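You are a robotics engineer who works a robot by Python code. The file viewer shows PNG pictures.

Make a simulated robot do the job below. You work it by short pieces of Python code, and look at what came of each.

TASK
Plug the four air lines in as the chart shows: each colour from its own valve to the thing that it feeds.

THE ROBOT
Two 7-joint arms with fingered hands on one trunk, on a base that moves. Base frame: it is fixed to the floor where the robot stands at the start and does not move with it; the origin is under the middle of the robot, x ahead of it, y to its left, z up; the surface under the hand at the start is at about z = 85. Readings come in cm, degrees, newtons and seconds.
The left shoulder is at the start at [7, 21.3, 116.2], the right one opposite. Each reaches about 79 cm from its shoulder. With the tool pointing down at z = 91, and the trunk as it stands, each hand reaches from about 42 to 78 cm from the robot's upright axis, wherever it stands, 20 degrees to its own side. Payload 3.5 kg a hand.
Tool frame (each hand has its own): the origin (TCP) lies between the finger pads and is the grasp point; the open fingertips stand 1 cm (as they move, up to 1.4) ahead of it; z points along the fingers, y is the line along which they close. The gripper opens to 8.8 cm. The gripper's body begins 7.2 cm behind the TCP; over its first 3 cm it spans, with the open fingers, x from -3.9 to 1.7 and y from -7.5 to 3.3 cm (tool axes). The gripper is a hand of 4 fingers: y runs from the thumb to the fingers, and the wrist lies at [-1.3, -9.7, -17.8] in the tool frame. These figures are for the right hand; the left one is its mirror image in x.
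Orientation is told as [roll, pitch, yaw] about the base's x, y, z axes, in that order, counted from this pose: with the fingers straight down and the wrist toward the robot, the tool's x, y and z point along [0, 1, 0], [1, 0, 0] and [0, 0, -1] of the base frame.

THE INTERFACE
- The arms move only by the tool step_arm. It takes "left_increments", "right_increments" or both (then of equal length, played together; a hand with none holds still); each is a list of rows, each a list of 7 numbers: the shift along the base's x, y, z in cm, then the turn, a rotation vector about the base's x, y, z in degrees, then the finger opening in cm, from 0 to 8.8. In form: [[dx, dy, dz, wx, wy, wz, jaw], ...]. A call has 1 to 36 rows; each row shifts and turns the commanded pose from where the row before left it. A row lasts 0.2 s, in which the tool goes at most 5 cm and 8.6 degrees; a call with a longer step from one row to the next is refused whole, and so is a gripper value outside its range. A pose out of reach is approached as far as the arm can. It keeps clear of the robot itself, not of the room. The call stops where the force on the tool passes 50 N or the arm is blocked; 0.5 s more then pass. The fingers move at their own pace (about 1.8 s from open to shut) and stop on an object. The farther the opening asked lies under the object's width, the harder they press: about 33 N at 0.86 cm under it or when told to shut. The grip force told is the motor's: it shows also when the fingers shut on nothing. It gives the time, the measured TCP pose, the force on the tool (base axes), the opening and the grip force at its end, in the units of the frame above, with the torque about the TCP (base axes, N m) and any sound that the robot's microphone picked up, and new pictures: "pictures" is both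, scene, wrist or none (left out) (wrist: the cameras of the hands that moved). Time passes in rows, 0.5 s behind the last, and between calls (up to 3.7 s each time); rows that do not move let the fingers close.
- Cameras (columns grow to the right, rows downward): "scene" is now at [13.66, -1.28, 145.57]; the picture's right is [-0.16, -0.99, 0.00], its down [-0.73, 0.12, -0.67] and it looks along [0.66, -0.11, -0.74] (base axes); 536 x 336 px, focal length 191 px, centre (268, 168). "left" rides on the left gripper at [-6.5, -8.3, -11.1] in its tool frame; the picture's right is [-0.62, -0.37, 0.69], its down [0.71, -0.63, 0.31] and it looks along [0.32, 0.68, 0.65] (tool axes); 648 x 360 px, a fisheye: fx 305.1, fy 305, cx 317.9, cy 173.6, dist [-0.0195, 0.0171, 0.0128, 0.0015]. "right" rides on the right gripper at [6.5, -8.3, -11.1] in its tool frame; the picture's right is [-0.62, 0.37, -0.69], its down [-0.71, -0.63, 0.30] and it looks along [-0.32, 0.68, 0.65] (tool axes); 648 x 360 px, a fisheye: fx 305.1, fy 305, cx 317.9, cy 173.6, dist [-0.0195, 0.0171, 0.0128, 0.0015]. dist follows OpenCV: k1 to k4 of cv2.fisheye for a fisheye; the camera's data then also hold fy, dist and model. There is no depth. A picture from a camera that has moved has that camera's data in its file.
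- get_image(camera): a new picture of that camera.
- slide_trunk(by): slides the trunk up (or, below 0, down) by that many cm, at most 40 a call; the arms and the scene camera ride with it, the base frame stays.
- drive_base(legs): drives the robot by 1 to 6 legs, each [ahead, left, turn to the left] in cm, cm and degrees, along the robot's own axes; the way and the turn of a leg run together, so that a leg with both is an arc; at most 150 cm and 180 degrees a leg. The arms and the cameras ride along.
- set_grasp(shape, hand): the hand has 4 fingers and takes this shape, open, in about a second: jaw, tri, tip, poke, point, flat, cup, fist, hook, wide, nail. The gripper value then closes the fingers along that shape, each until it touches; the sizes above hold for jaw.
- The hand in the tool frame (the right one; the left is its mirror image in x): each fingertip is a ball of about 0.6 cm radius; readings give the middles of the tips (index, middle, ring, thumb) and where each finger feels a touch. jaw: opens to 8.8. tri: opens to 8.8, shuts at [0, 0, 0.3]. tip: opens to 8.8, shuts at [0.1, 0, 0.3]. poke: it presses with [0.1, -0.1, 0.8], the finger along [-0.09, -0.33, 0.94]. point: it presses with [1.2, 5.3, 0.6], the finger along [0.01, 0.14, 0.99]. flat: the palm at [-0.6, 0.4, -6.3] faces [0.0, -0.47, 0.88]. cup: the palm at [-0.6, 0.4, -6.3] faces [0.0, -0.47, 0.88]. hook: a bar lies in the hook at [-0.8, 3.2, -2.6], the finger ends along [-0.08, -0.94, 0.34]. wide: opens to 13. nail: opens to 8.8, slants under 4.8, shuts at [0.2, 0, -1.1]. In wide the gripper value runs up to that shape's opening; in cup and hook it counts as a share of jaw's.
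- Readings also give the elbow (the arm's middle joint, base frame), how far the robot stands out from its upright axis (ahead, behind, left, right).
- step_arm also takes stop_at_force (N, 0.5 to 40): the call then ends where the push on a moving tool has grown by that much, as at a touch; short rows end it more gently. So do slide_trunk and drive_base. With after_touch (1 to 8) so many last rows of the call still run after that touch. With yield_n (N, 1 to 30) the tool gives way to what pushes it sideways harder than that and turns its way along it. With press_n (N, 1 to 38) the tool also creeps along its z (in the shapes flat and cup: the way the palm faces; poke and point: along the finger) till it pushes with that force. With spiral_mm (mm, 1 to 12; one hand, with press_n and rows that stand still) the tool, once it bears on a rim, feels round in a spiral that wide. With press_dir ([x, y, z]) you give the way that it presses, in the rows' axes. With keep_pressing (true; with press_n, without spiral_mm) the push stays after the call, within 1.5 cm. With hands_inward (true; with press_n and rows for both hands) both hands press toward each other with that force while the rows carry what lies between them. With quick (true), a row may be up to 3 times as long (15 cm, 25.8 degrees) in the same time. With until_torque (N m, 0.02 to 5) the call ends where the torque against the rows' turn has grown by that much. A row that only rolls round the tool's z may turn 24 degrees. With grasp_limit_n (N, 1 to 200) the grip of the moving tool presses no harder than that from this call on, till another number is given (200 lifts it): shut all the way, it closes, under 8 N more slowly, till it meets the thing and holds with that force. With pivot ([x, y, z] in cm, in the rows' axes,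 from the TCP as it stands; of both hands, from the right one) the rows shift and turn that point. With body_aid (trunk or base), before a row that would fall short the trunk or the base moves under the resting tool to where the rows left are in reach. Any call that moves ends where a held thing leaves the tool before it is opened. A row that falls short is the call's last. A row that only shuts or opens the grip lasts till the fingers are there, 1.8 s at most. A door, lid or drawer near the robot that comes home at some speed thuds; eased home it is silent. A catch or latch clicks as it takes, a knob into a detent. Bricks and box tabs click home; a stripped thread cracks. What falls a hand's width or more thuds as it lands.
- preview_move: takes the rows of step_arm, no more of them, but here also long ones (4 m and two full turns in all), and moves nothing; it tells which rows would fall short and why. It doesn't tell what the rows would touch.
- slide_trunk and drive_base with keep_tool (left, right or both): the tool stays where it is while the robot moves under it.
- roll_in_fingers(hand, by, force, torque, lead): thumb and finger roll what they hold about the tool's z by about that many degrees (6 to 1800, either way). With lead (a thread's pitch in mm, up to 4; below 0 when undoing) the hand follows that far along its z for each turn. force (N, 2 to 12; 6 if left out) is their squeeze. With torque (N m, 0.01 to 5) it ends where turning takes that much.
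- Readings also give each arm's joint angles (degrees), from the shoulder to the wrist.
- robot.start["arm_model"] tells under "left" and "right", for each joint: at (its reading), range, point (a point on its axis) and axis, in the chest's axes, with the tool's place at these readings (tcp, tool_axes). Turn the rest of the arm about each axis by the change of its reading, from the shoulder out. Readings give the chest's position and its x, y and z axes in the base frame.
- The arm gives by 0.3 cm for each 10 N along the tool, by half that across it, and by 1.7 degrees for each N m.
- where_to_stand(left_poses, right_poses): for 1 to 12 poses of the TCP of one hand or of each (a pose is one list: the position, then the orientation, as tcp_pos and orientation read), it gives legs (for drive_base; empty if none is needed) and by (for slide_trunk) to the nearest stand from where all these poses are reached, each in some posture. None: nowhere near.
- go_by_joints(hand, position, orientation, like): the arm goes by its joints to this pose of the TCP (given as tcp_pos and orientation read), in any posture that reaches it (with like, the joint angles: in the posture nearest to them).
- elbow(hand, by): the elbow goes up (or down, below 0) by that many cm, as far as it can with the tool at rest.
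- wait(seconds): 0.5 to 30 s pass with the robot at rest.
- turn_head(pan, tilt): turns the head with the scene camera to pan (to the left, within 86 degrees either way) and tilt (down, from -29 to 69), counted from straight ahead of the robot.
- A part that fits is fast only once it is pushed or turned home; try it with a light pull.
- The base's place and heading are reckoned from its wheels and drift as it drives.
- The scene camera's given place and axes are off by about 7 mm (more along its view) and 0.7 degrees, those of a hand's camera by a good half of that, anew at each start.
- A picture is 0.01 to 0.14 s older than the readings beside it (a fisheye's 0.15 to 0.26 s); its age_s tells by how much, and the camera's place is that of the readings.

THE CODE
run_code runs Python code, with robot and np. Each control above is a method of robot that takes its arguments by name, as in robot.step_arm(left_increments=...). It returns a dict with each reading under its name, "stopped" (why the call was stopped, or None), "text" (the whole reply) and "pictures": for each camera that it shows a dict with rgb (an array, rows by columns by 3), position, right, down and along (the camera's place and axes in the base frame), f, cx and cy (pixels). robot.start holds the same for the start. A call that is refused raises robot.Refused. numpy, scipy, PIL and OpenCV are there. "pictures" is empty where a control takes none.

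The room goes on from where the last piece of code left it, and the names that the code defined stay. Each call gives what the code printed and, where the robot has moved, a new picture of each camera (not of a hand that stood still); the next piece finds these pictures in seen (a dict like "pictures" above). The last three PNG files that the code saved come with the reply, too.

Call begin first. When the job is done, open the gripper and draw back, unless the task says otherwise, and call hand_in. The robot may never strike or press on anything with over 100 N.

Request:
begin()

```text
The code runs in /workdir/runs/start0.
time: 0.0
left_tcp_pos: [44.0, 25.0, 119.87]
left_orientation: [0.0, 0.1, -0.1]
left_force: [-0.4, -0.4, 0.5]
left_moment: [-0.01, -0.01, -0.01]
left_width: 8.75
left_grip_force: 0.0
left_shape: jaw
left_fingertips: [[-0.51, 4.85, 0.24], [0.88, 4.93, 0.26], [2.3, 5.04, -0.02], [0.03, -4.99, 0.02]]
left_joint angles: [169.9, 45.4, 47.8, 115.0, 69.6, -22.0, -27.4]
left_elbow: [12.69, 40.78, 137.76]
right_tcp_pos: [50.98, -23.62, 114.27]
right_orientation: [-0.1, 0.1, 0.0]
right_force: [0.1, -0.3, 0.3]
right_moment: [-0.01, 0.0, 0.0]
right_width: 8.73
right_grip_force: 0.1
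right_shape: jaw
right_fingertips: [[0.49, 4.83, 0.18], [-0.91, 4.98, 0.25], [-2.32, 5.06, -0.01], [-0.02, -4.97, 0.08]]
right_joint angles: [169.5, 20.5, 13.8, 111.3, 25.7, -20.5, -15.1]
right_elbow: [14.71, -31.08, 143.18]
trunk travel left (down, up): [-72.5, 11.5]
robot x, y, heading: [0.11, 0.08, 0.4]
stands out: [57.4, 26.5, 48.4, 37.6]
chest position: [0.34, 0.05, 116.16]
chest axes: [[1.0, 0.0, -0.0022], [0.0, 1.0, -0.0003], [0.0022, 0.0003, 1.0]]
head pan, tilt: [-9.0, 47.8]
at 0 s; pictures: scene, right, left
```

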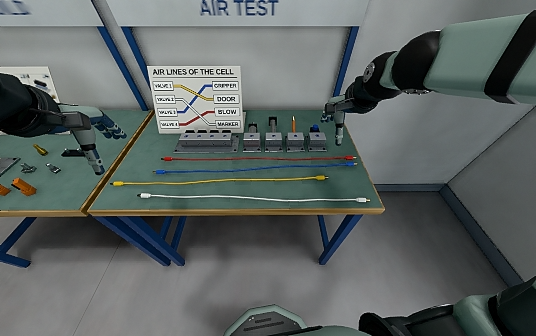

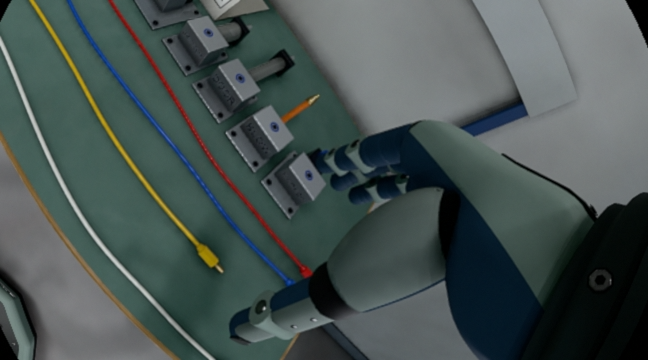

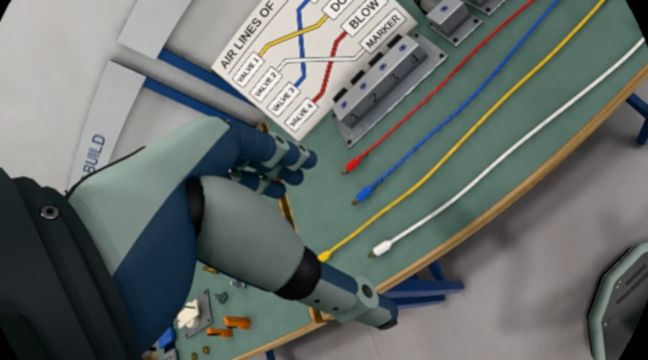

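```python
import numpy as np, cv2
from PIL import Image
print(robot.start.keys())
print(robot.start['arm_model'])
P=robot.start['pictures']
for k,v in P.items():
    print(k,{a:b for a,b in v.items() if a!='rgb'})
def up(p,box,s,name):
    im=Image.fromarray(p['rgb']).crop(box)
    im=im.resize((int(im.width*s),int(im.height*s)),Image.LANCZOS); im.save(name)
up(P['scene'],(90,50,400,230),4,'a.png')
up(P['left'],(200,0,560,280),3,'b.png')
up(P['right'],(100,0,400,300),3,'c.png')
```

```text
dict_keys(['stopped', 'text', 'time', 'left_tcp_pos', 'left_orientation', 'left_force', 'left_moment', 'left_width', 'left_grip_force', 'left_shape', 'left_fingertips', 'left_joint angles', 'left_elbow', 'right_tcp_pos', 'right_orientation', 'right_force', 'right_moment', 'right_width', 'right_grip_force', 'right_shape', 'right_fingertips', 'right_joint angles', 'right_elbow', 'trunk travel left (down, up)', 'robot x, y, heading', 'stands out', 'chest position', 'chest axes', 'head pan, tilt', 'pictures', 'arm_model'])
{'left': {'at': [169.86, 45.42, 47.78, 114.98, 69.58, -22.04, -27.35], 'range': [[-66.0, 170.0], [-23.0, 147.0], [-147.0, 147.0], [2.0, 144.0], [-84.0, 84.0], [-115.0, 115.0], [-172.0, 172.0]], 'point': [[6.74, 14.51, 0.04], [6.74, 21.26, 0.04], [7.82, 27.56, 6.16], [12.52, 40.76, 21.61], [27.75, 24.89, 25.52], [33.72, 26.14, 21.64], [37.05, 26.14, 17.26]], 'axis': [[0.0, -1.0, -0.0003], [-0.9848, -0.0001, 0.1738], [-0.122, -0.712, -0.6915], [0.6462, 0.4718, -0.5999], [0.4288, 0.4258, 0.7968], [0.3663, -0.8882, 0.2775], [-0.6046, -0.0004, 0.7965]], 'slides': [False, False, False, False, False, False, False], 'tcp': [43.47, 24.88, 3.89], 'tool_axes': [[-0.0004, 1.0, 0.0003], [1.0, 0.0003, 0.0035], [0.0035, 0.0003, -1.0]]}, 'right': {'at': [169.53, 20.47, 13.85, 111.31, 25.67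, -20.45, -15.13], 'range': [[-66.0, 170.0], [-23.0, 147.0], [-147.0, 147.0], [2.0, 144.0], [-84.0, 84.0], [-115.0, 115.0], [-172.0, 172.0]], 'point': [[6.74, -14.57, 0.03], [6.74, -21.32, 0.02], [8.23, -24.42, 8.18], [14.51, -31.0, 26.95], [34.66, -24.26, 20.02], [40.69, -24.92, 16.1], [44.02, -24.92, 11.72]], 'axis': [[0.0, -1.0, -0.0003], [0.9838, 0.0001, -0.1795], [0.1681, -0.3501, 0.9215], [-0.1745, 0.9095, 0.3773], [-0.5092, 0.2446, -0.8252], [-0.2078, -0.9653, -0.1579], [0.6046, 0.0001, -0.7965]], 'slides': [False, False, False, False, False, False, False], 'tcp': [50.44, -23.66, -1.65], 'tool_axes': [[-0.0001, 1.0, 0.0001], [1.0, 0.0001, 0.0035], [0.0035, 0.0001, -1.0]]}}
scene {'position': array([ 13.66,  -1.28, 145.57]), 'right': array([-1.566e-01, -9.877e-01,  6.000e-04]), 'down': array([-0.7336,  0.1159, -0.6696]), 'along': array([ 0.6613, -0.1053, -0.7427]), 'f': 191.2, 'cx': 268.0, 'cy': 168.0, 'age_s': 0.035}
right {'position': array([ 42.68, -17.08, 125.46]), 'right': array([ 0.3689, -0.6198,  0.6927]), 'down': array([-0.6304, -0.7144, -0.3036]), 'along': array([ 0.683 , -0.3246, -0.6542]), 'f': 305.1, 'cx': 317.9, 'cy': 173.6, 'fy': 305.0, 'dist': array([-0.0195,  0.0171,  0.0128,  0.0015]), 'model': 'fisheye', 'age_s': 0.219}
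left {'position': array([ 35.72,  18.39, 130.87]), 'right': array([-0.3681, -0.6209, -0.692 ]), 'down': array([-0.6317,  0.7131, -0.3038]), 'along': array([ 0.6822,  0.3253, -0.6548]), 'f': 305.1, 'cx': 317.9, 'cy': 173.6, 'fy': 305.0, 'dist': array([-0.0195,  0.0171,  0.0128,  0.0015]), 'model': 'fisheye', 'age_s': 0.226}
at 0 s; pictures: a.png, b.png, c.png
```

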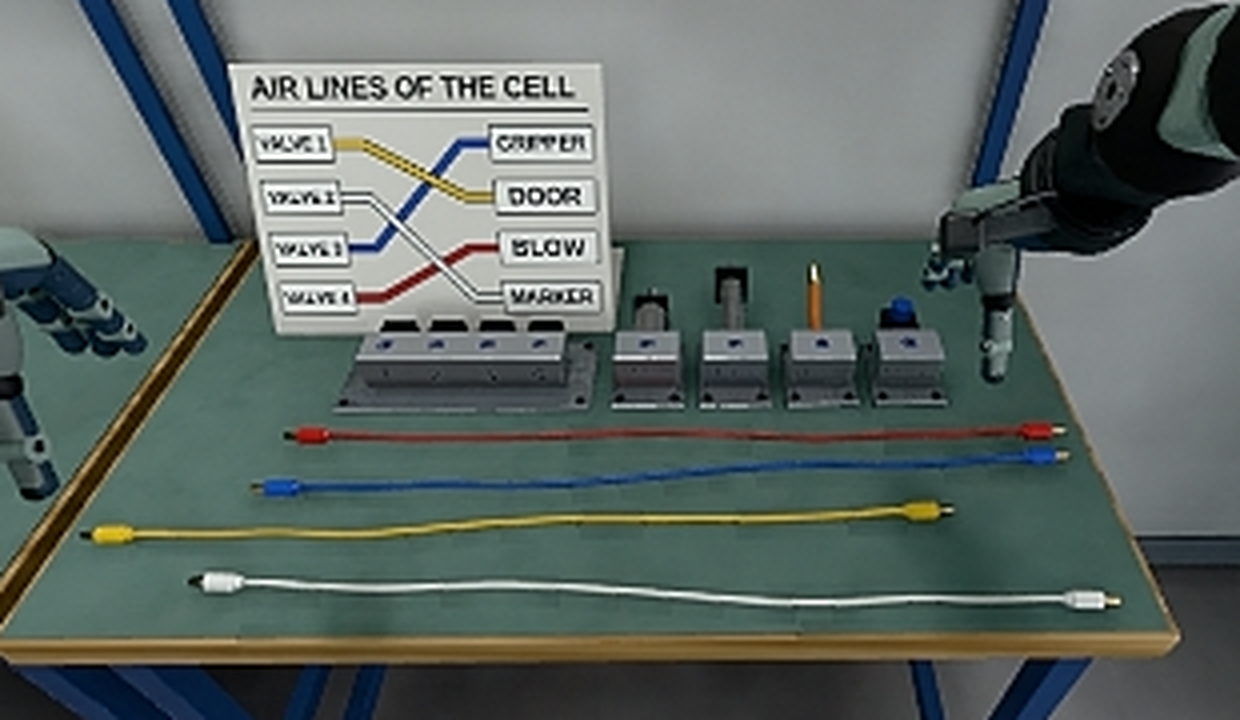

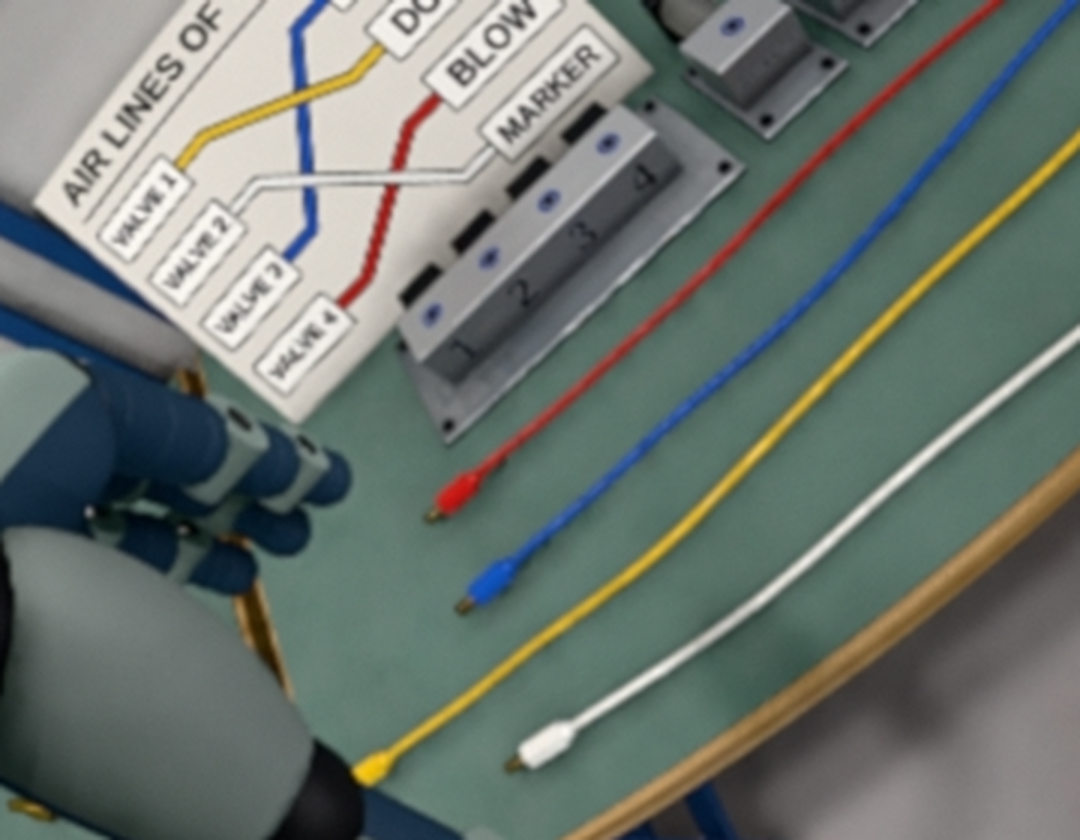

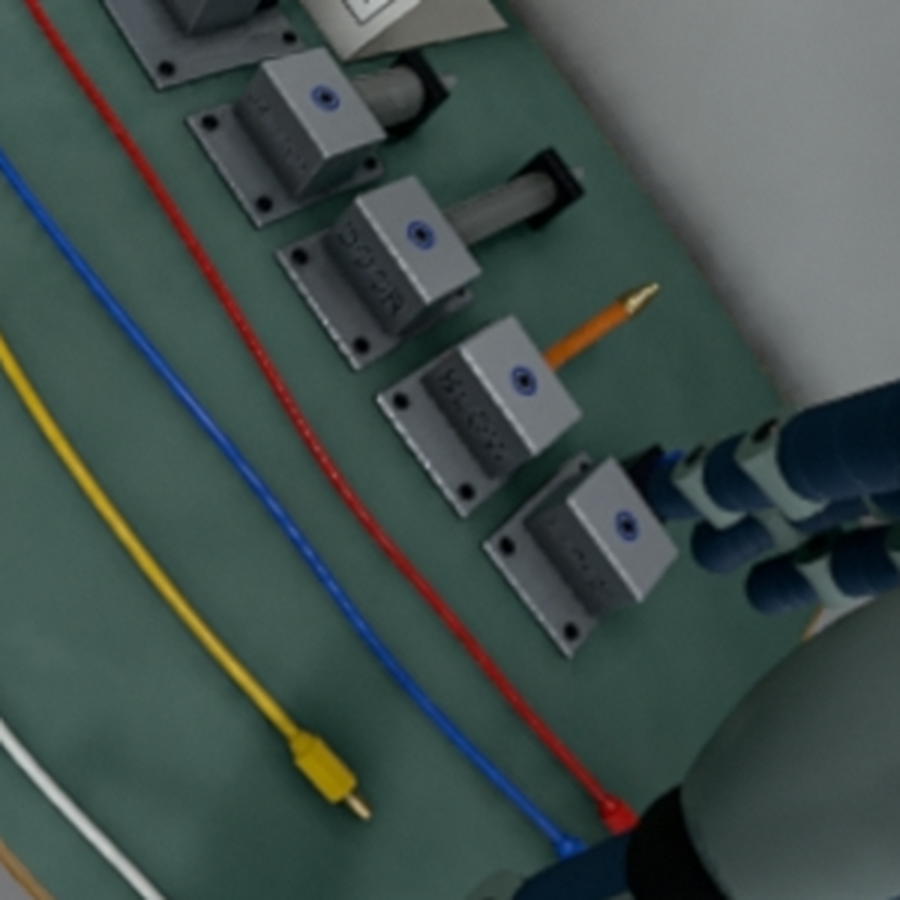

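```python
from scipy.spatial.transform import Rotation as Rot
np.set_printoptions(precision=2,suppress=True,linewidth=150)
def ray(p,u,v):
    if p.get('model')=='fisheye':
        x=(u-p['cx'])/p['f']; y=(v-p['cy'])/p['fy']
        td=np.hypot(x,y); k=p['dist']; t=td
        for _ in range(20):
            t=td/(1+k[0]*t**2+k[1]*t**4+k[2]*t**6+k[3]*t**8)
        s=np.sin(t)/max(td,1e-9); d=np.array([x*s,y*s,np.cos(t)])
    else:
        d=np.array([(u-p['cx'])/p['f'],(v-p['cy'])/p['f'],1.]); d/=np.linalg.norm(d)
    w=d[0]*np.array(p['right'])+d[1]*np.array(p['down'])+d[2]*np.array(p['along'])
    return np.array(p['position'],float),w/np.linalg.norm(w)
def proj(p,X):
    X=np.atleast_2d(np.array(X,float))-p['position']
    c=np.stack([X@p['right'],X@p['down'],X@p['along']],1)
    if p.get('model')=='fisheye':
        r=np.hypot(c[:,0],c[:,1]); t=np.arctan2(r,c[:,2]); k=p['dist']
        td=t*(1+k[0]*t**2+k[1]*t**4+k[2]*t**6+k[3]*t**8)
        o=np.stack([p['cx']+p['f']*td*c[:,0]/np.maximum(r,1e-9),p['cy']+p['fy']*td*c[:,1]/np.maximum(r,1e-9)],1)
    else:
        o=np.stack([p['cx']+p['f']*c[:,0]/c[:,2],p['cy']+p['f']*c[:,1]/c[:,2]],1)
    return o.squeeze()
def onz(p,u,v,z):
    o,d=ray(p,u,v); return o+d*(z-o[2])/d[2]
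def tri(obs):
    A=np.zeros((3,3));b=np.zeros(3);L=[]
    for p,u,v in obs:
        o,d=ray(p,u,v); M=np.eye(3)-np.outer(d,d); A+=M;b+=M@o;L.append((M,o))
    X=np.linalg.solve(A,b)
    return X,[round(float(np.linalg.norm(M@(X-o))),2) for M,o in L]
S=P['scene'];L=P['left'];R=P['right']
def s4(u,v): return (S,90+(u+.5)/4-.5,50+(v+.5)/4-.5)
def l3(u,v): return (L,200+(u+.5)/3-.5,(v+.5)/3-.5)
def r3(u,v): return (R,100+(u+.5)/3-.5,(v+.5)/3-.5)
for n,a,b in [('v1',s4(385,344),l3(431,315)),('v2',s4(437,344),l3(489,259)),('v3',s4(488,344),l3(548,201)),('v4',s4(540,344),l3(608,143)),
  ('d1',s4(647,343),r3(325,97)),('d2',s4(735,343),r3(421,234)),('d3',s4(822,343),r3(524,380)),('d4',s4(908,343),r3(626,525)),
  ('redL',s4(312,435),l3(458,494)),('blueL',s4(281,488),l3(492,582)),('yelL',s4(112,535),l3(372,770)),('whL',s4(220,583),l3(545,745)),('yelR',s4(922,511),r3(325,768))]:
    print(n,*tri([a,b]))
print('d1',tri([l3(733,25),r3(325,97)]))
for n,a in [('redR',s4(1038,431)),('blueR',s4(1043,456)),('whR',s4(1087,600)),('edge',s4(0,632)),('edge',s4(1178,634)),('back',s4(1000,240)),('chartbl',s4(276,333)),('chartbr',s4(614,333))]:
    print(n,onz(*a,85.5))
```

```text
v1 [88.01 25.2  89.67] [0.84, 0.84]
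v2 [87.27 19.34 89.53] [0.83, 0.83]
v3 [86.13 13.46 89.78] [0.77, 0.77]
v4 [85.28  7.55 89.77] [0.72, 0.72]
d1 [77.89 -4.55 94.47] [0.52, 0.52]
d2 [ 75.62 -13.57  95.26] [0.42, 0.42]
d3 [ 72.56 -21.92  96.82] [0.29, 0.29]
d4 [ 68.2  -28.79  99.66] [0.02, 0.02]
redL [75.24 31.66 88.61] [0.89, 0.89]
blueL [67.14 32.63 89.88] [0.75, 0.75]
yelL [60.1  42.84 94.37] [0.4, 0.4]
whL [56.11 34.83 90.97] [0.52, 0.52]
yelR [ 54.87 -27.2   90.8 ] [0.15, 0.15]
d1 (array([80.61, -3.59, 91.4 ]), [0.04, 0.04])
redR [ 67.8  -46.49  85.5 ]
blueR [ 64.11 -45.35  85.5 ]
whR [ 46.29 -41.31  85.5 ]
edge [58.29 55.94 85.5 ]
edge [ 41.71 -47.61  85.5 ]
back [105.95 -58.3   85.5 ]
chartbl [99.46 41.19 85.5 ]
chartbr [92.79 -1.1  85.5 ]
at 0 s; pictures: none, as the robot has not moved
```

```python
print(onz(S,268,305,0),onz(S,268,305,25),onz(S,321,263,0),onz(S,182,263,0))
r=robot.drive_base(legs=[[0,0,-9.4],[12,8,0]])
print(r['text'])
```

```text
[29.81 -3.93  0.  ] [27.04 -3.47 25.  ] [ 47.97 -44.81   0.  ] [63.36 52.38 -0.  ]
time: 2.7
left_tcp_pos: [60.63, 23.2, 119.92]
left_orientation: [0.0, 0.2, -9.5]
left_force: [-0.9, -0.3, 0.2]
left_moment: [0.03, 0.02, 0.0]
left_width: 8.75
left_grip_force: 0.1
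left_shape: jaw
left_fingertips: [[-0.51, 4.85, 0.24], [0.88, 4.93, 0.26], [2.3, 5.04, -0.02], [0.03, -4.99, 0.02]]
left_joint angles: [169.9, 45.4, 47.8, 115.0, 69.6, -22.1, -27.4]
left_elbow: [32.46, 44.03, 137.47]
right_tcp_pos: [59.36, -26.03, 114.28]
right_orientation: [-0.1, 0.1, -9.5]
right_force: [-0.3, -0.2, 0.5]
right_moment: [-0.02, 0.0, 0.02]
right_width: 8.73
right_grip_force: 0.1
right_shape: jaw
right_fingertips: [[0.49, 4.83, 0.18], [-0.91, 4.98, 0.25], [-2.32, 5.06, -0.01], [-0.02, -4.97, 0.08]]
right_joint angles: [169.6, 20.5, 13.8, 111.3, 25.7, -20.5, -15.2]
right_elbow: [22.61, -27.28, 143.23]
trunk travel left (down, up): [-72.5, 11.5]
robot x, y, heading: [13.25, 5.89, -9.6]
stands out: [57.3, 26.5, 48.4, 37.5]
chest position: [13.42, 5.8, 116.07]
chest axes: [[0.9862, -0.1653, -0.002], [0.1653, 0.9862, -0.0003], [0.0021, 0.0, 1.0]]
head pan, tilt: [-9.0, 47.8]
at 3 s; pictures: scene, right, left
```

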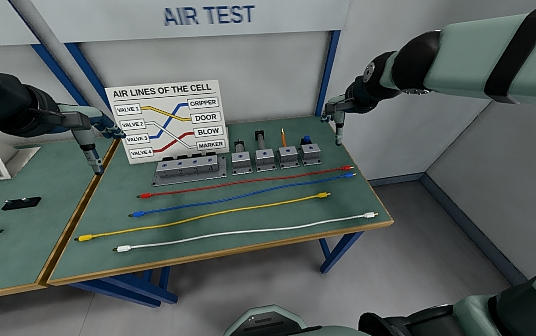

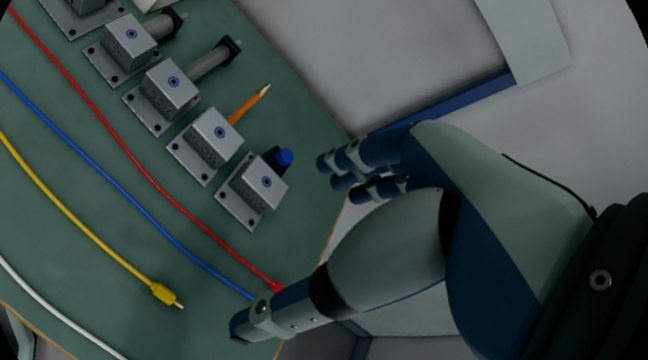

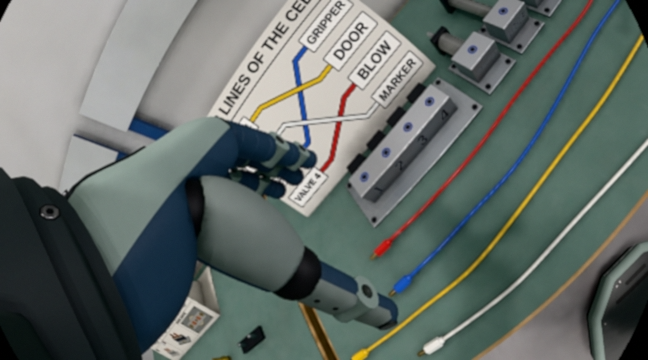

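```python
from scipy.optimize import least_squares
R0=np.array([[0,1,0],[1,0,0],[0,0,-1.]]).T
def ori2R(o): return Rot.from_euler('xyz',o,degrees=True).as_matrix()@R0
def R2ori(M): return Rot.from_matrix(M@R0.T).as_euler('xyz',degrees=True)
def rv(v): return Rot.from_rotvec(np.array(v,float),degrees=True).as_matrix()
ST=dict(r)
def upd(r):
    global ST
    ST=dict(ST); ST.update({k:v for k,v in r.items() if k!='pictures'}); return r
def pose(h): return np.array(ST[h+'_tcp_pos'],float),ori2R(ST[h+'_orientation'])
AM=robot.start['arm_model']
def fk(h,q,chest=None,pts=False):
    m=AM[h]; Rr=np.eye(3); t=np.zeros(3); P_=[]
    for i in range(7):
        a=np.array(m['axis'][i]);a=a/np.linalg.norm(a); p=np.array(m['point'][i])
        P_.append(Rr@p+t)
        Ri=rv(a*(q[i]-m['at'][i])); t=t+Rr@(p-Ri@p); Rr=Rr@Ri
    pos=Rr@np.array(m['tcp'])+t; M=Rr@np.array(m['tool_axes']).T
    cp,ca=(np.array(ST['chest position']),np.array(ST['chest axes']).T) if chest is None else chest
    if pts: return cp+ca@pos,ca@M,np.array([cp+ca@x for x in P_])
    return cp+ca@pos,ca@M
def ik(h,pos,M,q0=None,chest=None,w=0.02):
    rg=np.array(AM[h]['range']); mid=rg.mean(1); half=(rg[:,1]-rg[:,0])/2
    if q0 is None: q0=np.array(ST[h+'_joint angles'])
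    q0=np.clip(q0,rg[:,0]+.1,rg[:,1]-.1)
    def f(q):
        p,m=fk(h,q,chest)
        return np.r_[p-pos,Rot.from_matrix(m@M.T).as_rotvec(degrees=True)*.5,w*10*((q-mid)/half)**3]
    s=least_squares(f,q0,bounds=(rg[:,0],rg[:,1]),max_nfev=60)
    return s.x,np.linalg.norm(s.fun[:6])
for h in ['left','right']: print(fk(h,ST[h+'_joint angles'])[0],pose(h)[0])
HD=-9.5
W=rv([0,0,HD]); O=np.array([13.25,5.89,0])
def w2b(p): return O+W@np.array(p,float)
def b2w(p): return (np.array(p,float)-O)@W
r=upd(robot.turn_head(pan=0,tilt=48))
S1=r['pictures']['scene']; L1=seen['left']; R1=seen['right']
up(S1,(90,50,450,270),4,'a.png')
up(L1,(330,0,560,250),4,'b.png')
up(R1,(60,0,330,250),4,'c.png')
```

```text
[ 60.38  23.14 119.88] [ 60.63  23.2  119.92]
[ 59.23 -25.92 114.36] [ 59.36 -26.03 114.28]
at 4 s; pictures: scene, a.png, b.png, c.png
```

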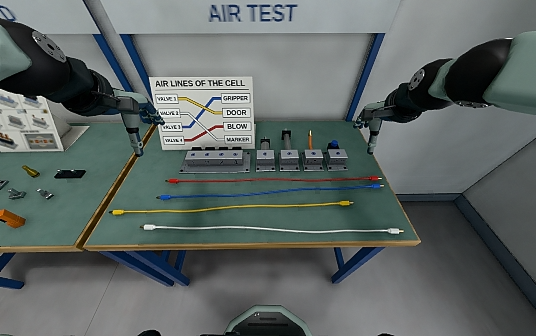

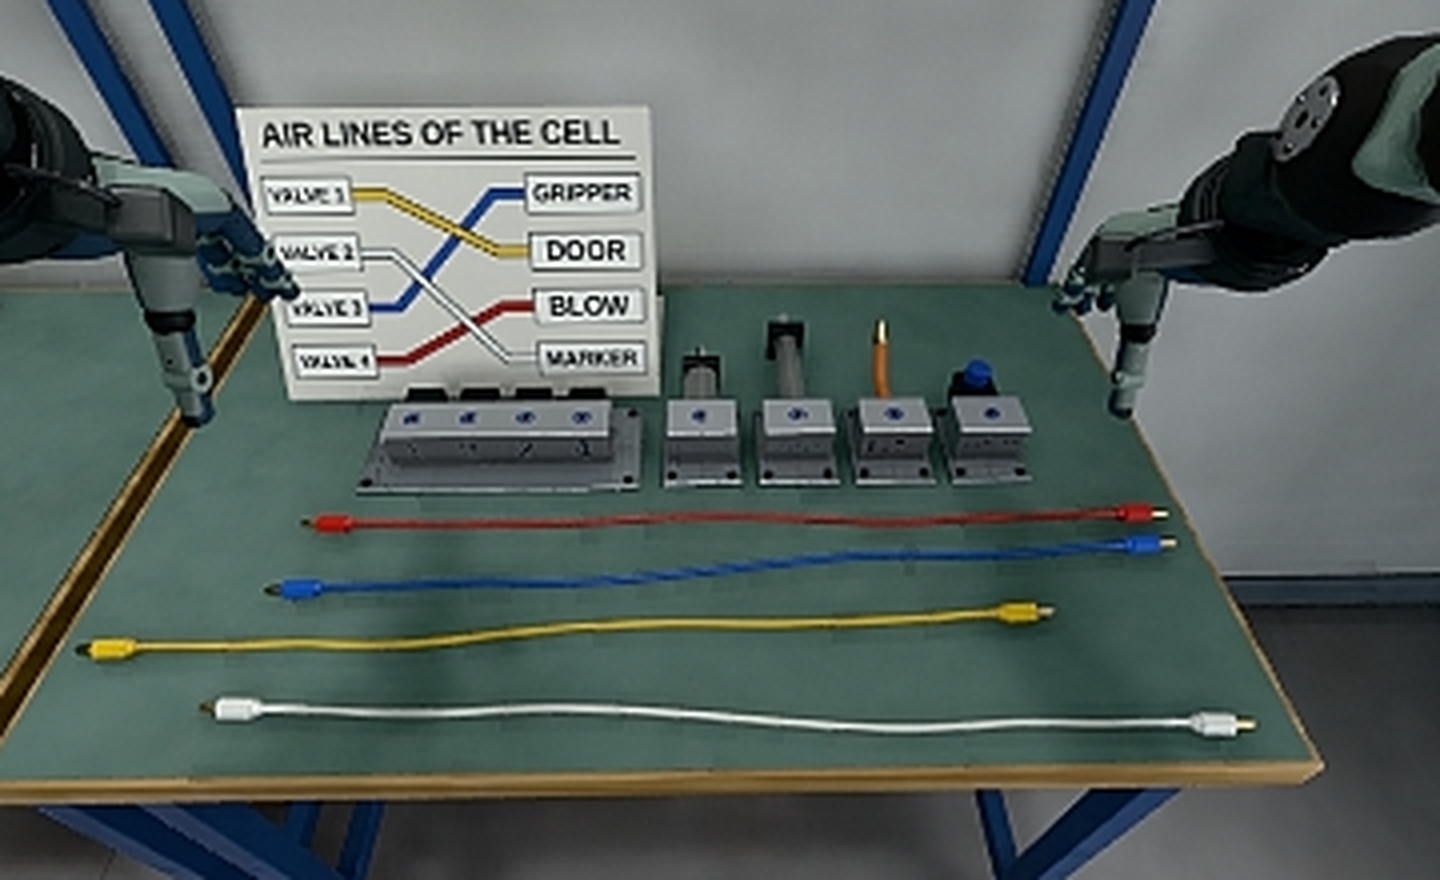

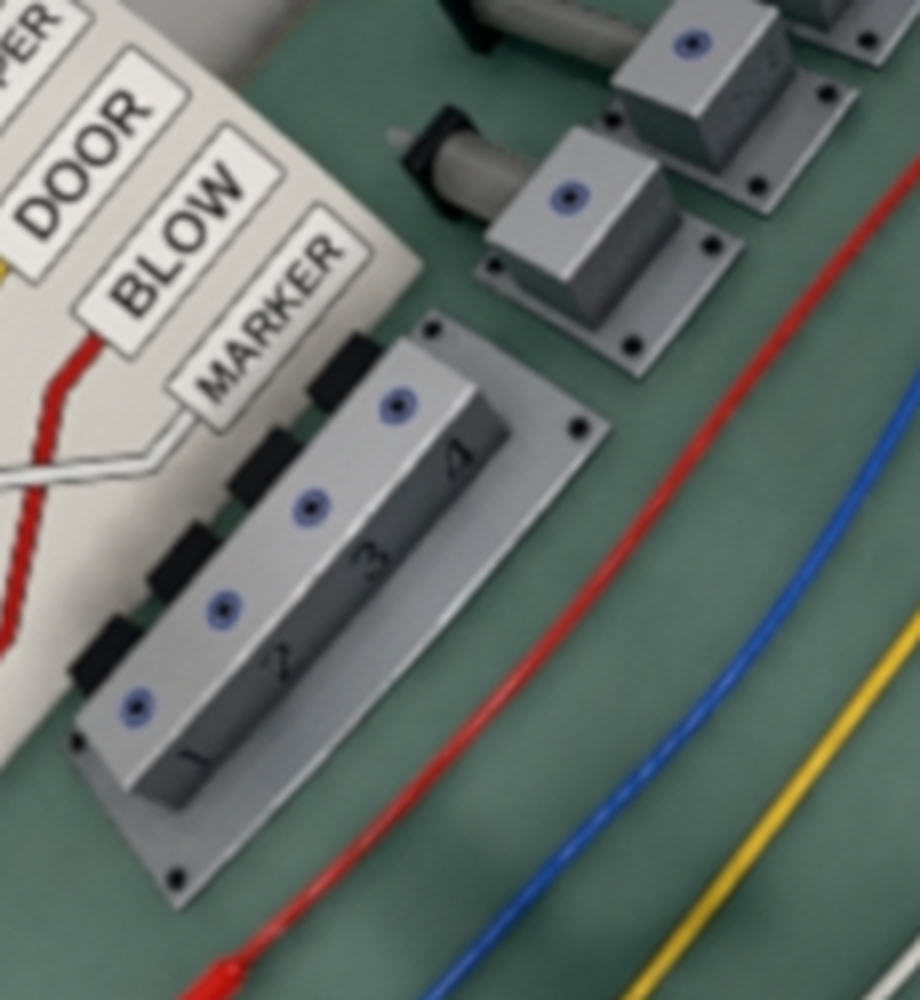

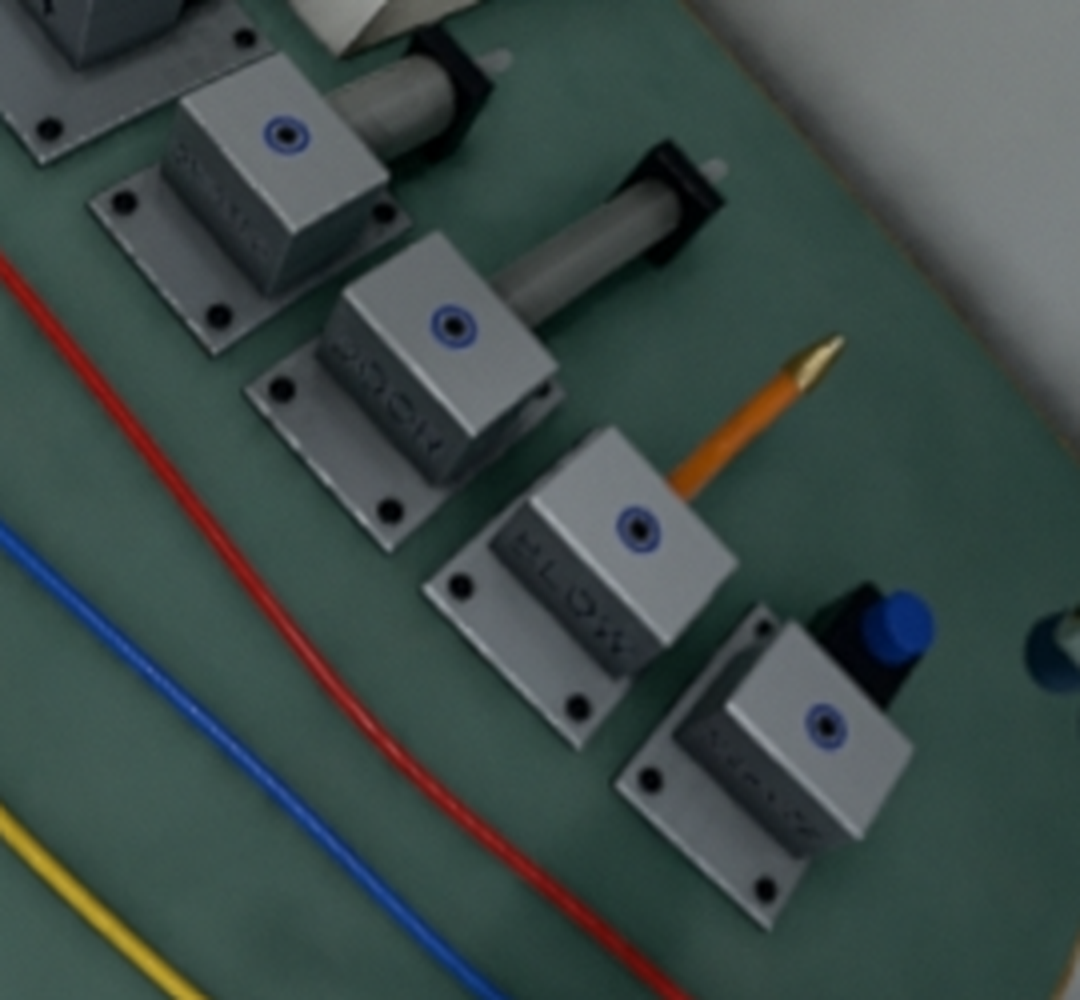

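```python
def zz(p,x0,y0,s): return lambda u,v:(p,x0+(u+.5)/s-.5,y0+(v+.5)/s-.5)
a=zz(S1,90,50,4);b=zz(L1,330,0,4);c=zz(R1,60,0,4)
for n,o in [('d1',[b(569,197),c(286,134)]),('d2',[b(692,44),c(454,326)]),('bolt1',[b(632,345),c(124,202)]),('bolt2',[b(712,245),c(219,316)]),('boltv',[b(578,428),c(49,129)])]:
    X,e=tri(o); print(n,b2w(X),e)
for n,o in [('v1',b(137,707)),('v2',b(223,609)),('v3',b(311,508)),('v4',b(398,405)),('d1',c(286,134)),('d2',c(454,326)),('d3',c(639,529)),('d4',c(826,726))]:
    print(n,b2w(onz(*o,90.5)),b2w(onz(*o,91.5)))
for n,o in [('rL',a(333,523)),('rLtip',a(302,523)),('rR',a(1138,513)),('bL',a(300,589)),('bR',a(1145,544)),('yL',a(112,649)),('yR',a(1020,612)),('wL',a(236,709)),('wR',a(1217,724)),('wRtip',a(1255,724)),('chartbl',a(290,399)),('chartbr',a(660,396)),('edge',a(0,783)),('edge',a(1320,760)),('back',a(1060,286))]:
    print(n,b2w(onz(*o,85.7)))
```

```text
d1 [68.15  1.91 91.72] [0.04, 0.04]
d2 [68.53 -7.82 91.52] [0.04, 0.04]
bolt1 [63.78  4.77 87.58] [0.07, 0.07]
bolt2 [63.98 -1.23 87.48] [0.06, 0.06]
boltv [63.18  9.16 87.56] [0.06, 0.06]
v1 [68.43 30.94 90.5 ] [67.62 30.63 91.5 ]
v2 [68.59 25.2  90.5 ] [67.77 25.03 91.5 ]
v3 [68.7  19.42 90.5 ] [67.89 19.4  91.5 ]
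v4 [68.87 13.61 90.5 ] [68.05 13.72 91.5 ]
d1 [69.02  2.58 90.5 ] [68.27  2.02 91.5 ]
d2 [69.26 -7.55 90.5 ] [68.5  -7.82 91.5 ]
d3 [ 69.5  -17.64  90.5 ] [ 68.73 -17.62  91.5 ]
d4 [ 69.72 -27.69  90.5 ] [ 68.95 -27.39  91.5 ]
rL [60.6  37.72 85.7 ]
rLtip [60.6  40.79 85.7 ]
rR [ 61.97 -42.65  85.7 ]
bL [52.86 38.19 85.7 ]
bR [ 58.11 -41.91  85.7 ]
yL [46.66 52.33 85.7 ]
yR [ 50.48 -27.75  85.7 ]
wL [41.18 39.24 85.7 ]
wR [ 39.99 -40.95  85.7 ]
wRtip [ 39.99 -44.04  85.7 ]
chartbl [78.68 48.68 85.7 ]
chartbr [79.24  6.16 85.7 ]
edge [35.17 54.92 85.7 ]
edge [ 37.06 -47.77  85.7 ]
back [101.15 -46.62  85.7 ]
at 4 s; pictures: none, as the robot has not moved
```

```python
r=upd(robot.set_grasp(shape='tri',hand='right')); print(r['right_fingertips'],r['right_width'])
r=upd(robot.set_grasp(shape='tip',hand='left')); print(r['left_fingertips'],r['left_width'])
for j in [3.5,1.5]:
    r=upd(robot.step_arm(left_increments=[[0,0,0,0,0,0,j]]*2,right_increments=[[0,0,0,0,0,0,j]]*2))
    print(j,'R tri',r['right_fingertips'],r['right_width'],'\n   L tip',r['left_fingertips'],r['left_width'])
```

```text
[[0.69, 4.93, 0.22], [-0.69, 4.95, 0.3], [-2.14, -0.54, -4.34], [-0.02, -4.97, 0.08]] 8.64
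[[0.0, 4.94, 0.2], [0.64, -0.34, -3.87], [2.13, -0.6, -4.3], [0.03, -4.99, 0.02]] 8.81
3.5 R tri [[0.63, 2.3, 0.37], [-0.74, 2.37, 0.32], [-2.11, -0.63, -4.61], [0.0, -2.49, 0.35]] 3.5 
   L tip [[0.02, 2.25, 0.3], [0.7, -0.37, -4.01], [2.11, -0.56, -4.64], [0.04, -2.44, 0.34]] 3.55
1.5 R tri [[0.71, 1.28, 0.32], [-0.75, 1.26, 0.32], [-2.11, -0.63, -4.61], [-0.09, -1.4, 0.18]] 1.55 
   L tip [[-0.04, 1.25, 0.29], [0.72, -0.26, -3.94], [2.16, -0.65, -4.72], [0.02, -1.42, 0.17]] 1.37
at 10 s; pictures: scene, right, left
```

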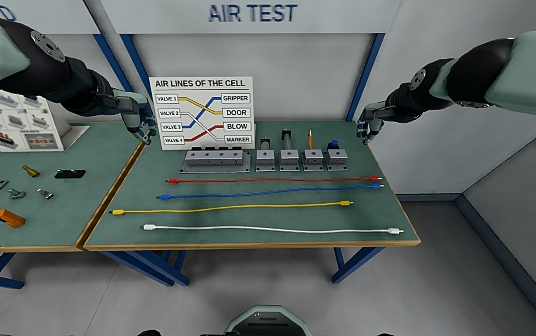

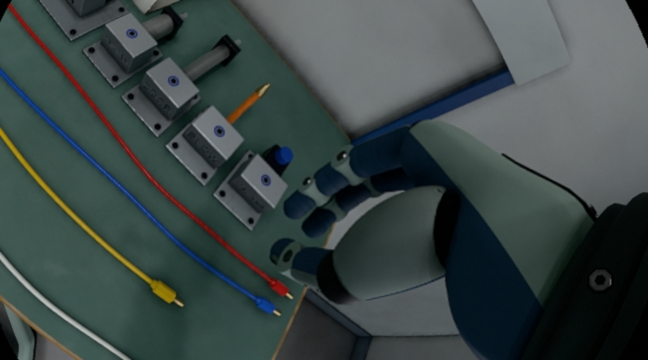

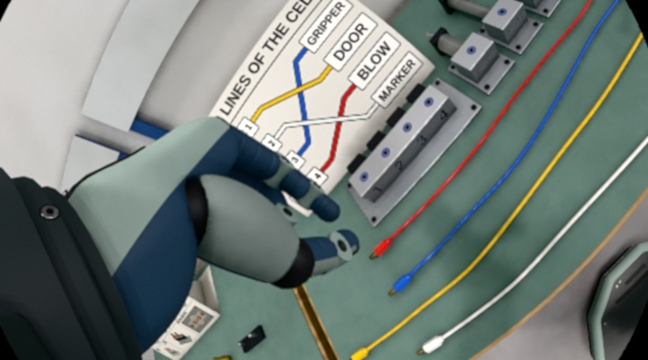

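```python
def sg(h): return 1 if h=='right' else -1
def Rins(h,psi,al):
    # psi: finger heading, inward positive; al: below horizontal
    s=sg(h); p=np.radians(psi*s); a=np.radians(al)
    z=np.array([np.cos(p)*np.cos(a),np.sin(p)*np.cos(a),-np.sin(a)])
    x=s*np.array([np.cos(p)*np.sin(a),np.sin(p)*np.sin(a),np.cos(a)])
    return W@np.stack([x,np.cross(z,x),z],1)
def Rgr(h,yaw,al):
    # yaw in W of the pinch axis; al lean over the hose
    return W@rv([0,0,yaw])@rv([-sg(h)*al,0,0])@R0
print(Rgr('right',0,20).T@W, Rins('right',90,20).T@W)
cp0=np.array(ST['chest position']);ca0=np.array(ST['chest axes']).T
for dz in [0,-10,10]:
  ch=(cp0+[0,0,dz],ca0); print('trunk',dz)
  for al in [0,20]:
    for n,p in [('rR',[61,-42,87]),('wR',[40,-40,87]),('yR',[50,-27,87])]:
        q,e=ik('right',w2b(p),Rgr('right',0,al),chest=ch); print(' grasp',al,n,q.round(),round(e,2))
    for psi in [30,60,90]:
      for n,p in [('d1',[68,2,94]),('d4',[69,-27,94])]:
        q,e=ik('right',w2b(p),Rins('right',psi,al),chest=ch); print(' ins',al,psi,n,q.round(),round(e,2),b2w(fk('right',q,ch,True)[2][3]).round())
```

```text
[[ 0.    0.94 -0.34]
 [ 1.    0.    0.  ]
 [ 0.   -0.34 -0.94]] [[ 0.    0.34  0.94]
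 [ 1.   -0.   -0.  ]
 [ 0.    0.94 -0.34]]
trunk 0
 grasp 0 rR [112.  47.  28.  72.  17.  -7. -53.] 0.0
 grasp 0 wR [129.  21. -43. 123. -46.  22. -44.] 0.0
 grasp 0 yR [123.  48.  29. 116.  30.  25. -35.] 0.0
 ins 0 30 d1 [ 72.   2.  58.  61. -41.  71.  -4.] 0.0 [ 35. -20. 106.]
 ins 0 30 d4 [ 90.  33.  28.  77. -45.  56.  20.] 0.0 [ 32. -36. 113.]
 ins 0 60 d1 [ 70.  17.  66.  67. -38.  28.  -7.] 0.0 [ 34. -28. 105.]
 ins 0 60 d4 [ 68.  46.  69.  58. -40.  -6.   5.] 0.0 [ 27. -41. 107.]
 ins 0 90 d1 [ 66.  14.  78.  39. -28. -26.  -2.] 0.0 [ 33. -26. 104.]
 ins 0 90 d4 [ 64.  28. 105.  11.  -0. -70. -23.] 2.26 [ 32. -33. 105.]
 grasp 20 rR [114.  39.  26.  79.  28.  12. -54.] 0.0
 grasp 20 wR [131.  14. -29. 131. -17.  41. -37.] 0.0
 grasp 20 yR [122.  24.  27. 116.  46.  31. -15.] 0.0
 ins 20 30 d1 [76.  8. 79. 74.  9. 73.  9.] 0.0 [ 36. -23. 109.]
 ins 20 30 d4 [100.  41.  39.  89.  -8.  49.  21.] 0.0 [ 30. -39. 118.]
 ins 20 60 d1 [85. 20. 63. 79. -9. 37.  0.] 0.0 [ 35. -29. 112.]
 ins 20 60 d4 [ 95.  45.  36.  71. -29.   5.   8.] 0.0 [ 29. -41. 116.]
 ins 20 90 d1 [ 83.  19.  61.  56. -16. -12.  -4.] 0.0 [ 35. -29. 111.]
 ins 20 90 d4 [ 72.  28.  85.  12.  -0. -65. -25.] 0.39 [ 33. -33. 108.]
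trunk -10
 grasp 0 rR [121.  52.  43.  74.  39.  -9. -63.] 0.0
 grasp 0 wR [142.   7. -56. 127. -52.   8. -37.] 0.0
 grasp 0 yR [136.  53.  40. 119.  49.  14. -32.] 0.0
 ins 0 30 d1 [ 82.   9.  67.  78. -35.  77. -10.] 0.0 [ 36. -23. 101.]
 ins 0 30 d4 [ 98.  47.  45.  92. -34.  51.   7.] 0.0 [ 29. -42. 107.]
 ins 0 60 d1 [ 87.  22.  62.  83. -28.  38.   2.] 0.0 [ 35. -30. 104.]
 ins 0 60 d4 [ 89.  54.  57.  75. -33.   1.   8.] 0.0 [ 26. -44. 104.]
 ins 0 90 d1 [ 84.  22.  64.  59. -29. -12.  10.] 0.0 [ 35. -30. 102.]
 ins 0 90 d4 [ 74.  34.  99.  22.  -3. -66. -11.] 0.01 [ 32. -36.  99.]
 grasp 20 rR [127.  41.  29.  82.  40.   6. -57.] 0.0
 grasp 20 wR [147.  -1. -41. 136. -26.  24. -36.] 0.0
 grasp 20 yR [139.  27.  30. 120.  52.  18. -18.] 0.0
 ins 20 30 d1 [84.  9. 94. 79. 42. 75. 25.] 0.0 [ 36. -23. 103.]
 ins 20 30 d4 [110.  49.  51.  97.  12.  46.  22.] 0.0 [ 27. -42. 112.]
 ins 20 60 d1 [99. 23. 66. 87.  8. 37. 13.] 0.0 [ 35. -30. 109.]
 ins 20 60 d4 [113.  50.  36.  81. -16.   3.   8.] 0.0 [ 26. -43. 112.]
 ins 20 90 d1 [ 97.  23.  60.  67.  -9. -10.   2.] 0.0 [ 35. -31. 108.]
 ins 20 90 d4 [ 88.  41.  69.  37. -12. -54.  -5.] 0.0 [ 31. -39. 104.]
trunk 10
 grasp 0 rR [ 95.  40.  23.  60.   1.  -6. -45.] 0.0
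 grasp 0 wR [ 93.  87.  46. 113.  14.  24. -82.] 0.0
 grasp 0 yR [104.  43.  29. 105.  14.  32. -42.] 0.0
 ins 0 30 d1 [ 61.  -9.  47.  34. -23.  64.  24.] 0.0 [ 31. -15. 110.]
 ins 0 30 d4 [ 72.  24.  26.  53. -42.  56.  34.] 0.0 [ 32. -32. 115.]
 ins 0 60 d1 [ 51.   4.  78.  34. -41.   7. -10.] 0.0 [ 30. -21. 107.]
 ins 0 60 d4 [ 46.  26. 112.  25. -26. -36. -17.] 0.01 [ 27. -32. 108.]
 ins 0 90 d1 [ 55.  -0. 114.  11.  -0. -47. -42.] 1.99 [ 32. -19. 110.]
 ins 0 90 d4 [ 56.  26. 110.  11.  -0. -66. -31.] 5.88 [ 30. -32. 111.]
 grasp 20 rR [ 96.  35.  27.  67.  18.  14. -52.] 0.0
 grasp 20 wR [114.  30. -12. 119.  -8.  50. -44.] 0.0
 grasp 20 yR [102.  26.  31. 104.  41.  42. -22.] 0.0
 ins 20 30 d1 [ 63.   1.  72.  55. -18.  64.  -6.] 0.0 [ 33. -19. 112.]
 ins 20 30 d4 [ 81.  35.  43.  72. -21.  46.  16.] 0.0 [ 31. -37. 120.]
 ins 20 60 d1 [ 68.  14.  65.  60. -20.  28.  -9.] 0.0 [ 34. -26. 114.]
 ins 20 60 d4 [ 71.  38.  50.  49. -35.  -1.   6.] 0.0 [ 30. -38. 116.]
 ins 20 90 d1 [ 63.   8.  83.  28.  -9. -28. -25.] 0.0 [ 33. -23. 112.]
 ins 20 90 d4 [ 62.  26.  92.  11.  -0. -60. -34.] 3.36 [ 32. -32. 113.]
at 10 s; pictures: none, as the robot has not moved
```

```python
JAW={'left':3.5,'right':3.5}
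CMD={}
def path_rows(p0,M0,way,jaw,ds,da):
    rows=[]
    for p1,M1 in way:
        p1=np.array(p1,float); d=p1-p0; w=Rot.from_matrix(M1@M0.T).as_rotvec(degrees=True)
        n=max(1,int(np.ceil(max(np.linalg.norm(d)/ds,np.linalg.norm(w)/da))))
        rows+= [list(d/n)+list(w/n)+[jaw]]*n
        p0,M0=p1,M1
    return rows
def brief(r,hs=('left','right')):
    for h in hs:
        print(' ',h,'W',b2w(r[h+'_tcp_pos']),'ori',r[h+'_orientation'],'F',r[h+'_force'],'M',r[h+'_moment'],'w',r[h+'_width'],'g',r[h+'_grip_force'])
    if r.get('stopped'): print('  STOPPED',r['stopped'])
    for k in r:
        if 'sound' in k or 'heard' in k or 'touch' in k: print('  ',k,r[k])
def go(left=None,right=None,ds=2.5,da=6,quiet=False,**kw):
    R_={}
    for h,way in (('left',left),('right',right)):
        if way is None: continue
        if isinstance(way,tuple): way=[way]
        R_[h]=path_rows(*pose(h),way,JAW[h],ds,da)
    n=max(len(v) for v in R_.values())
    for h in R_: R_[h]=R_[h]+[[0]*6+[JAW[h]]]*(n-len(R_[h]))
    for i in range(0,n,36):
        r=upd(robot.step_arm(**{h+'_increments':[[float(x) for x in row] for row in R_[h][i:i+36]] for h in R_},**kw))
        if r['stopped']: break
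    if not quiet: brief(r,R_.keys())
    return r
VIEWS=[]
def snap(h):
    g=robot.get_image(camera=h); p=g['pictures'][h] if 'pictures' in g else g
    if h!='scene':
        p['tcp']=pose(h); p['hand']=h
    VIEWS.append(p); return p
upd(robot.set_grasp(shape='tri',hand='left'))
r=upd(robot.slide_trunk(by=-6)); brief(r)
r=go(left=(w2b([54,40,97]),Rgr('left',0,0)),right=(w2b([56,-43,97]),Rgr('right',0,0)))
print(r['text'])
pl=snap('left');pr=snap('right');print(pl.keys())
```

```text
left W [ 43.71  24.67 114.08] ori [0.0, 0.2, -9.5] F [0.9, 0.7, 0.2] M [0.0, -0.04, -0.03] w 8.26 g 0.1
  right W [ 50.72 -23.71 108.46] ori [-0.1, 0.1, -9.5] F [-0.6, -0.1, -0.1] M [0.0, 0.03, 0.03] w 1.56 g 0.2
  left W [53.93 40.01 96.86] ori [-0.1, -0.1, -9.5] F [-0.9, -0.1, -0.3] M [0.02, 0.0, -0.01] w 3.61 g 0.1
  right W [ 56.07 -43.    96.96] ori [0.0, 0.1, -9.5] F [0.3, -0.4, 0.3] M [-0.01, -0.02, -0.02] w 3.46 g 0.1
time: 15.3
left_tcp_pos: [73.04, 36.45, 96.86]
left_orientation: [-0.1, -0.1, -9.5]
left_force: [-0.9, -0.1, -0.3]
left_moment: [0.02, 0.0, -0.01]
left_width: 3.61
left_grip_force: 0.1
left_shape: tri
left_fingertips: [[-0.72, 2.38, 0.26], [0.76, 2.49, 0.25], [2.16, -0.65, -4.72], [-0.05, -2.45, 0.24]]
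left_joint angles: [144.8, 61.9, 35.2, 96.0, 50.2, -4.3, -58.4]
left_elbow: [38.52, 48.55, 121.19]
right_tcp_pos: [61.45, -45.77, 96.96]
right_orientation: [0.0, 0.1, -9.5]
right_force: [0.3, -0.4, 0.3]
right_moment: [-0.01, -0.02, -0.02]
right_width: 3.46
right_grip_force: 0.1
right_shape: tri
right_fingertips: [[0.66, 2.32, 0.33], [-0.63, 2.33, 0.3], [-2.11, -0.63, -4.61], [0.03, -2.34, 0.25]]
right_joint angles: [151.0, 38.4, -3.6, 90.4, 11.8, -18.1, -40.9]
right_elbow: [27.23, -37.01, 129.16]
left joints allow a turn about the tool's z of: [110.0, -110.0]
right joints allow a turn about the tool's z of: [110.0, -80.0]
trunk travel left (down, up): [-66.5, 17.5]
robot x, y, heading: [13.24, 5.88, -9.6]
stands out: [61.5, 26.5, 53.8, 49.1]
chest position: [13.51, 5.75, 110.14]
chest axes: [[0.9862, -0.1654, -0.0028], [0.1654, 0.9862, -0.0001], [0.0028, -0.0003, 1.0]]
head pan, tilt: [0.1, 48.0]
dict_keys(['position', 'right', 'down', 'along', 'f', 'cx', 'cy', 'fy', 'dist', 'model', 'age_s', 'rgb', 'tcp', 'hand'])
at 15 s; pictures: scene, right, left
```

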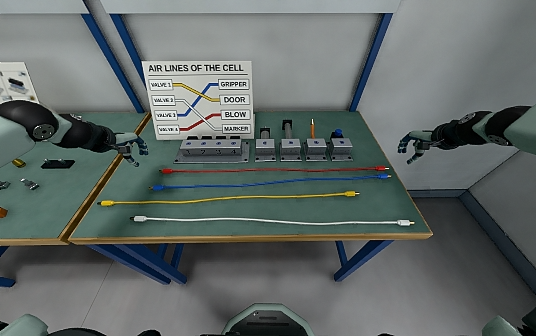

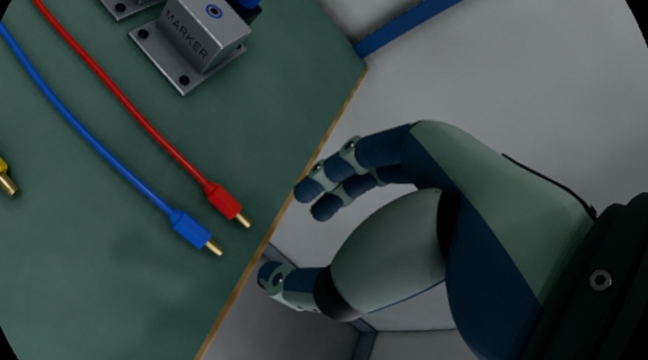

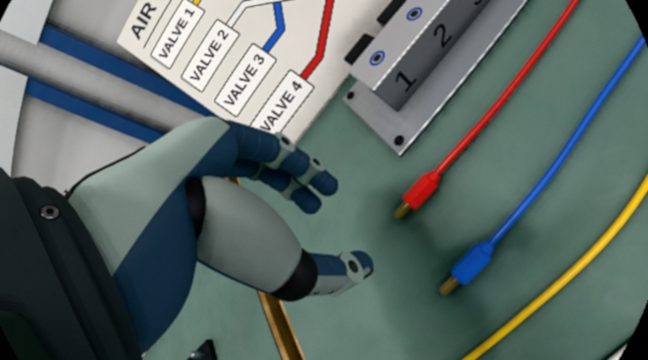

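```python
up(pr,(140,150,300,290),6,'a.png'); up(pl,(370,150,530,310),6,'b.png')
r=go(left=(w2b([56,27,99]),Rgr('left',0,0)),right=(w2b([56,-28,99]),Rgr('right',0,0)))
robot.wait(seconds=0.5)
snap('left');snap('right')
r=go(left=(w2b([60,24,101]),Rgr('left',0,0)),right=(w2b([66,-9,101]),Rgr('right',0,0)))
robot.wait(seconds=0.5)
snap('left');snap('right')
Image.fromarray(np.vstack([np.hstack([VIEWS[2]['rgb'],VIEWS[3]['rgb']]),np.hstack([VIEWS[4]['rgb'],VIEWS[5]['rgb']])])).save('c.png')
```

```text
left W [56.19 26.98 98.96] ori [-0.1, -0.2, -9.5] F [0.0, -0.2, 0.3] M [0.0, -0.02, 0.01] w 3.61 g 0.2
  right W [ 55.95 -27.97  98.8 ] ori [-0.1, 0.1, -9.5] F [-1.1, -0.6, -0.5] M [0.01, -0.01, -0.01] w 3.46 g 0.2
  left W [ 60.02  24.06 101.14] ori [-0.1, 0.0, -9.5] F [0.3, -0.2, -0.3] M [-0.02, -0.01, 0.02] w 3.61 g 0.0
  right W [ 66.09  -9.32 100.85] ori [-0.1, 0.1, -9.5] F [0.3, 0.0, -0.3] M [0.0, 0.01, -0.03] w 3.46 g 0.1
at 21 s; pictures: scene, right, left, a.png, b.png, c.png
```

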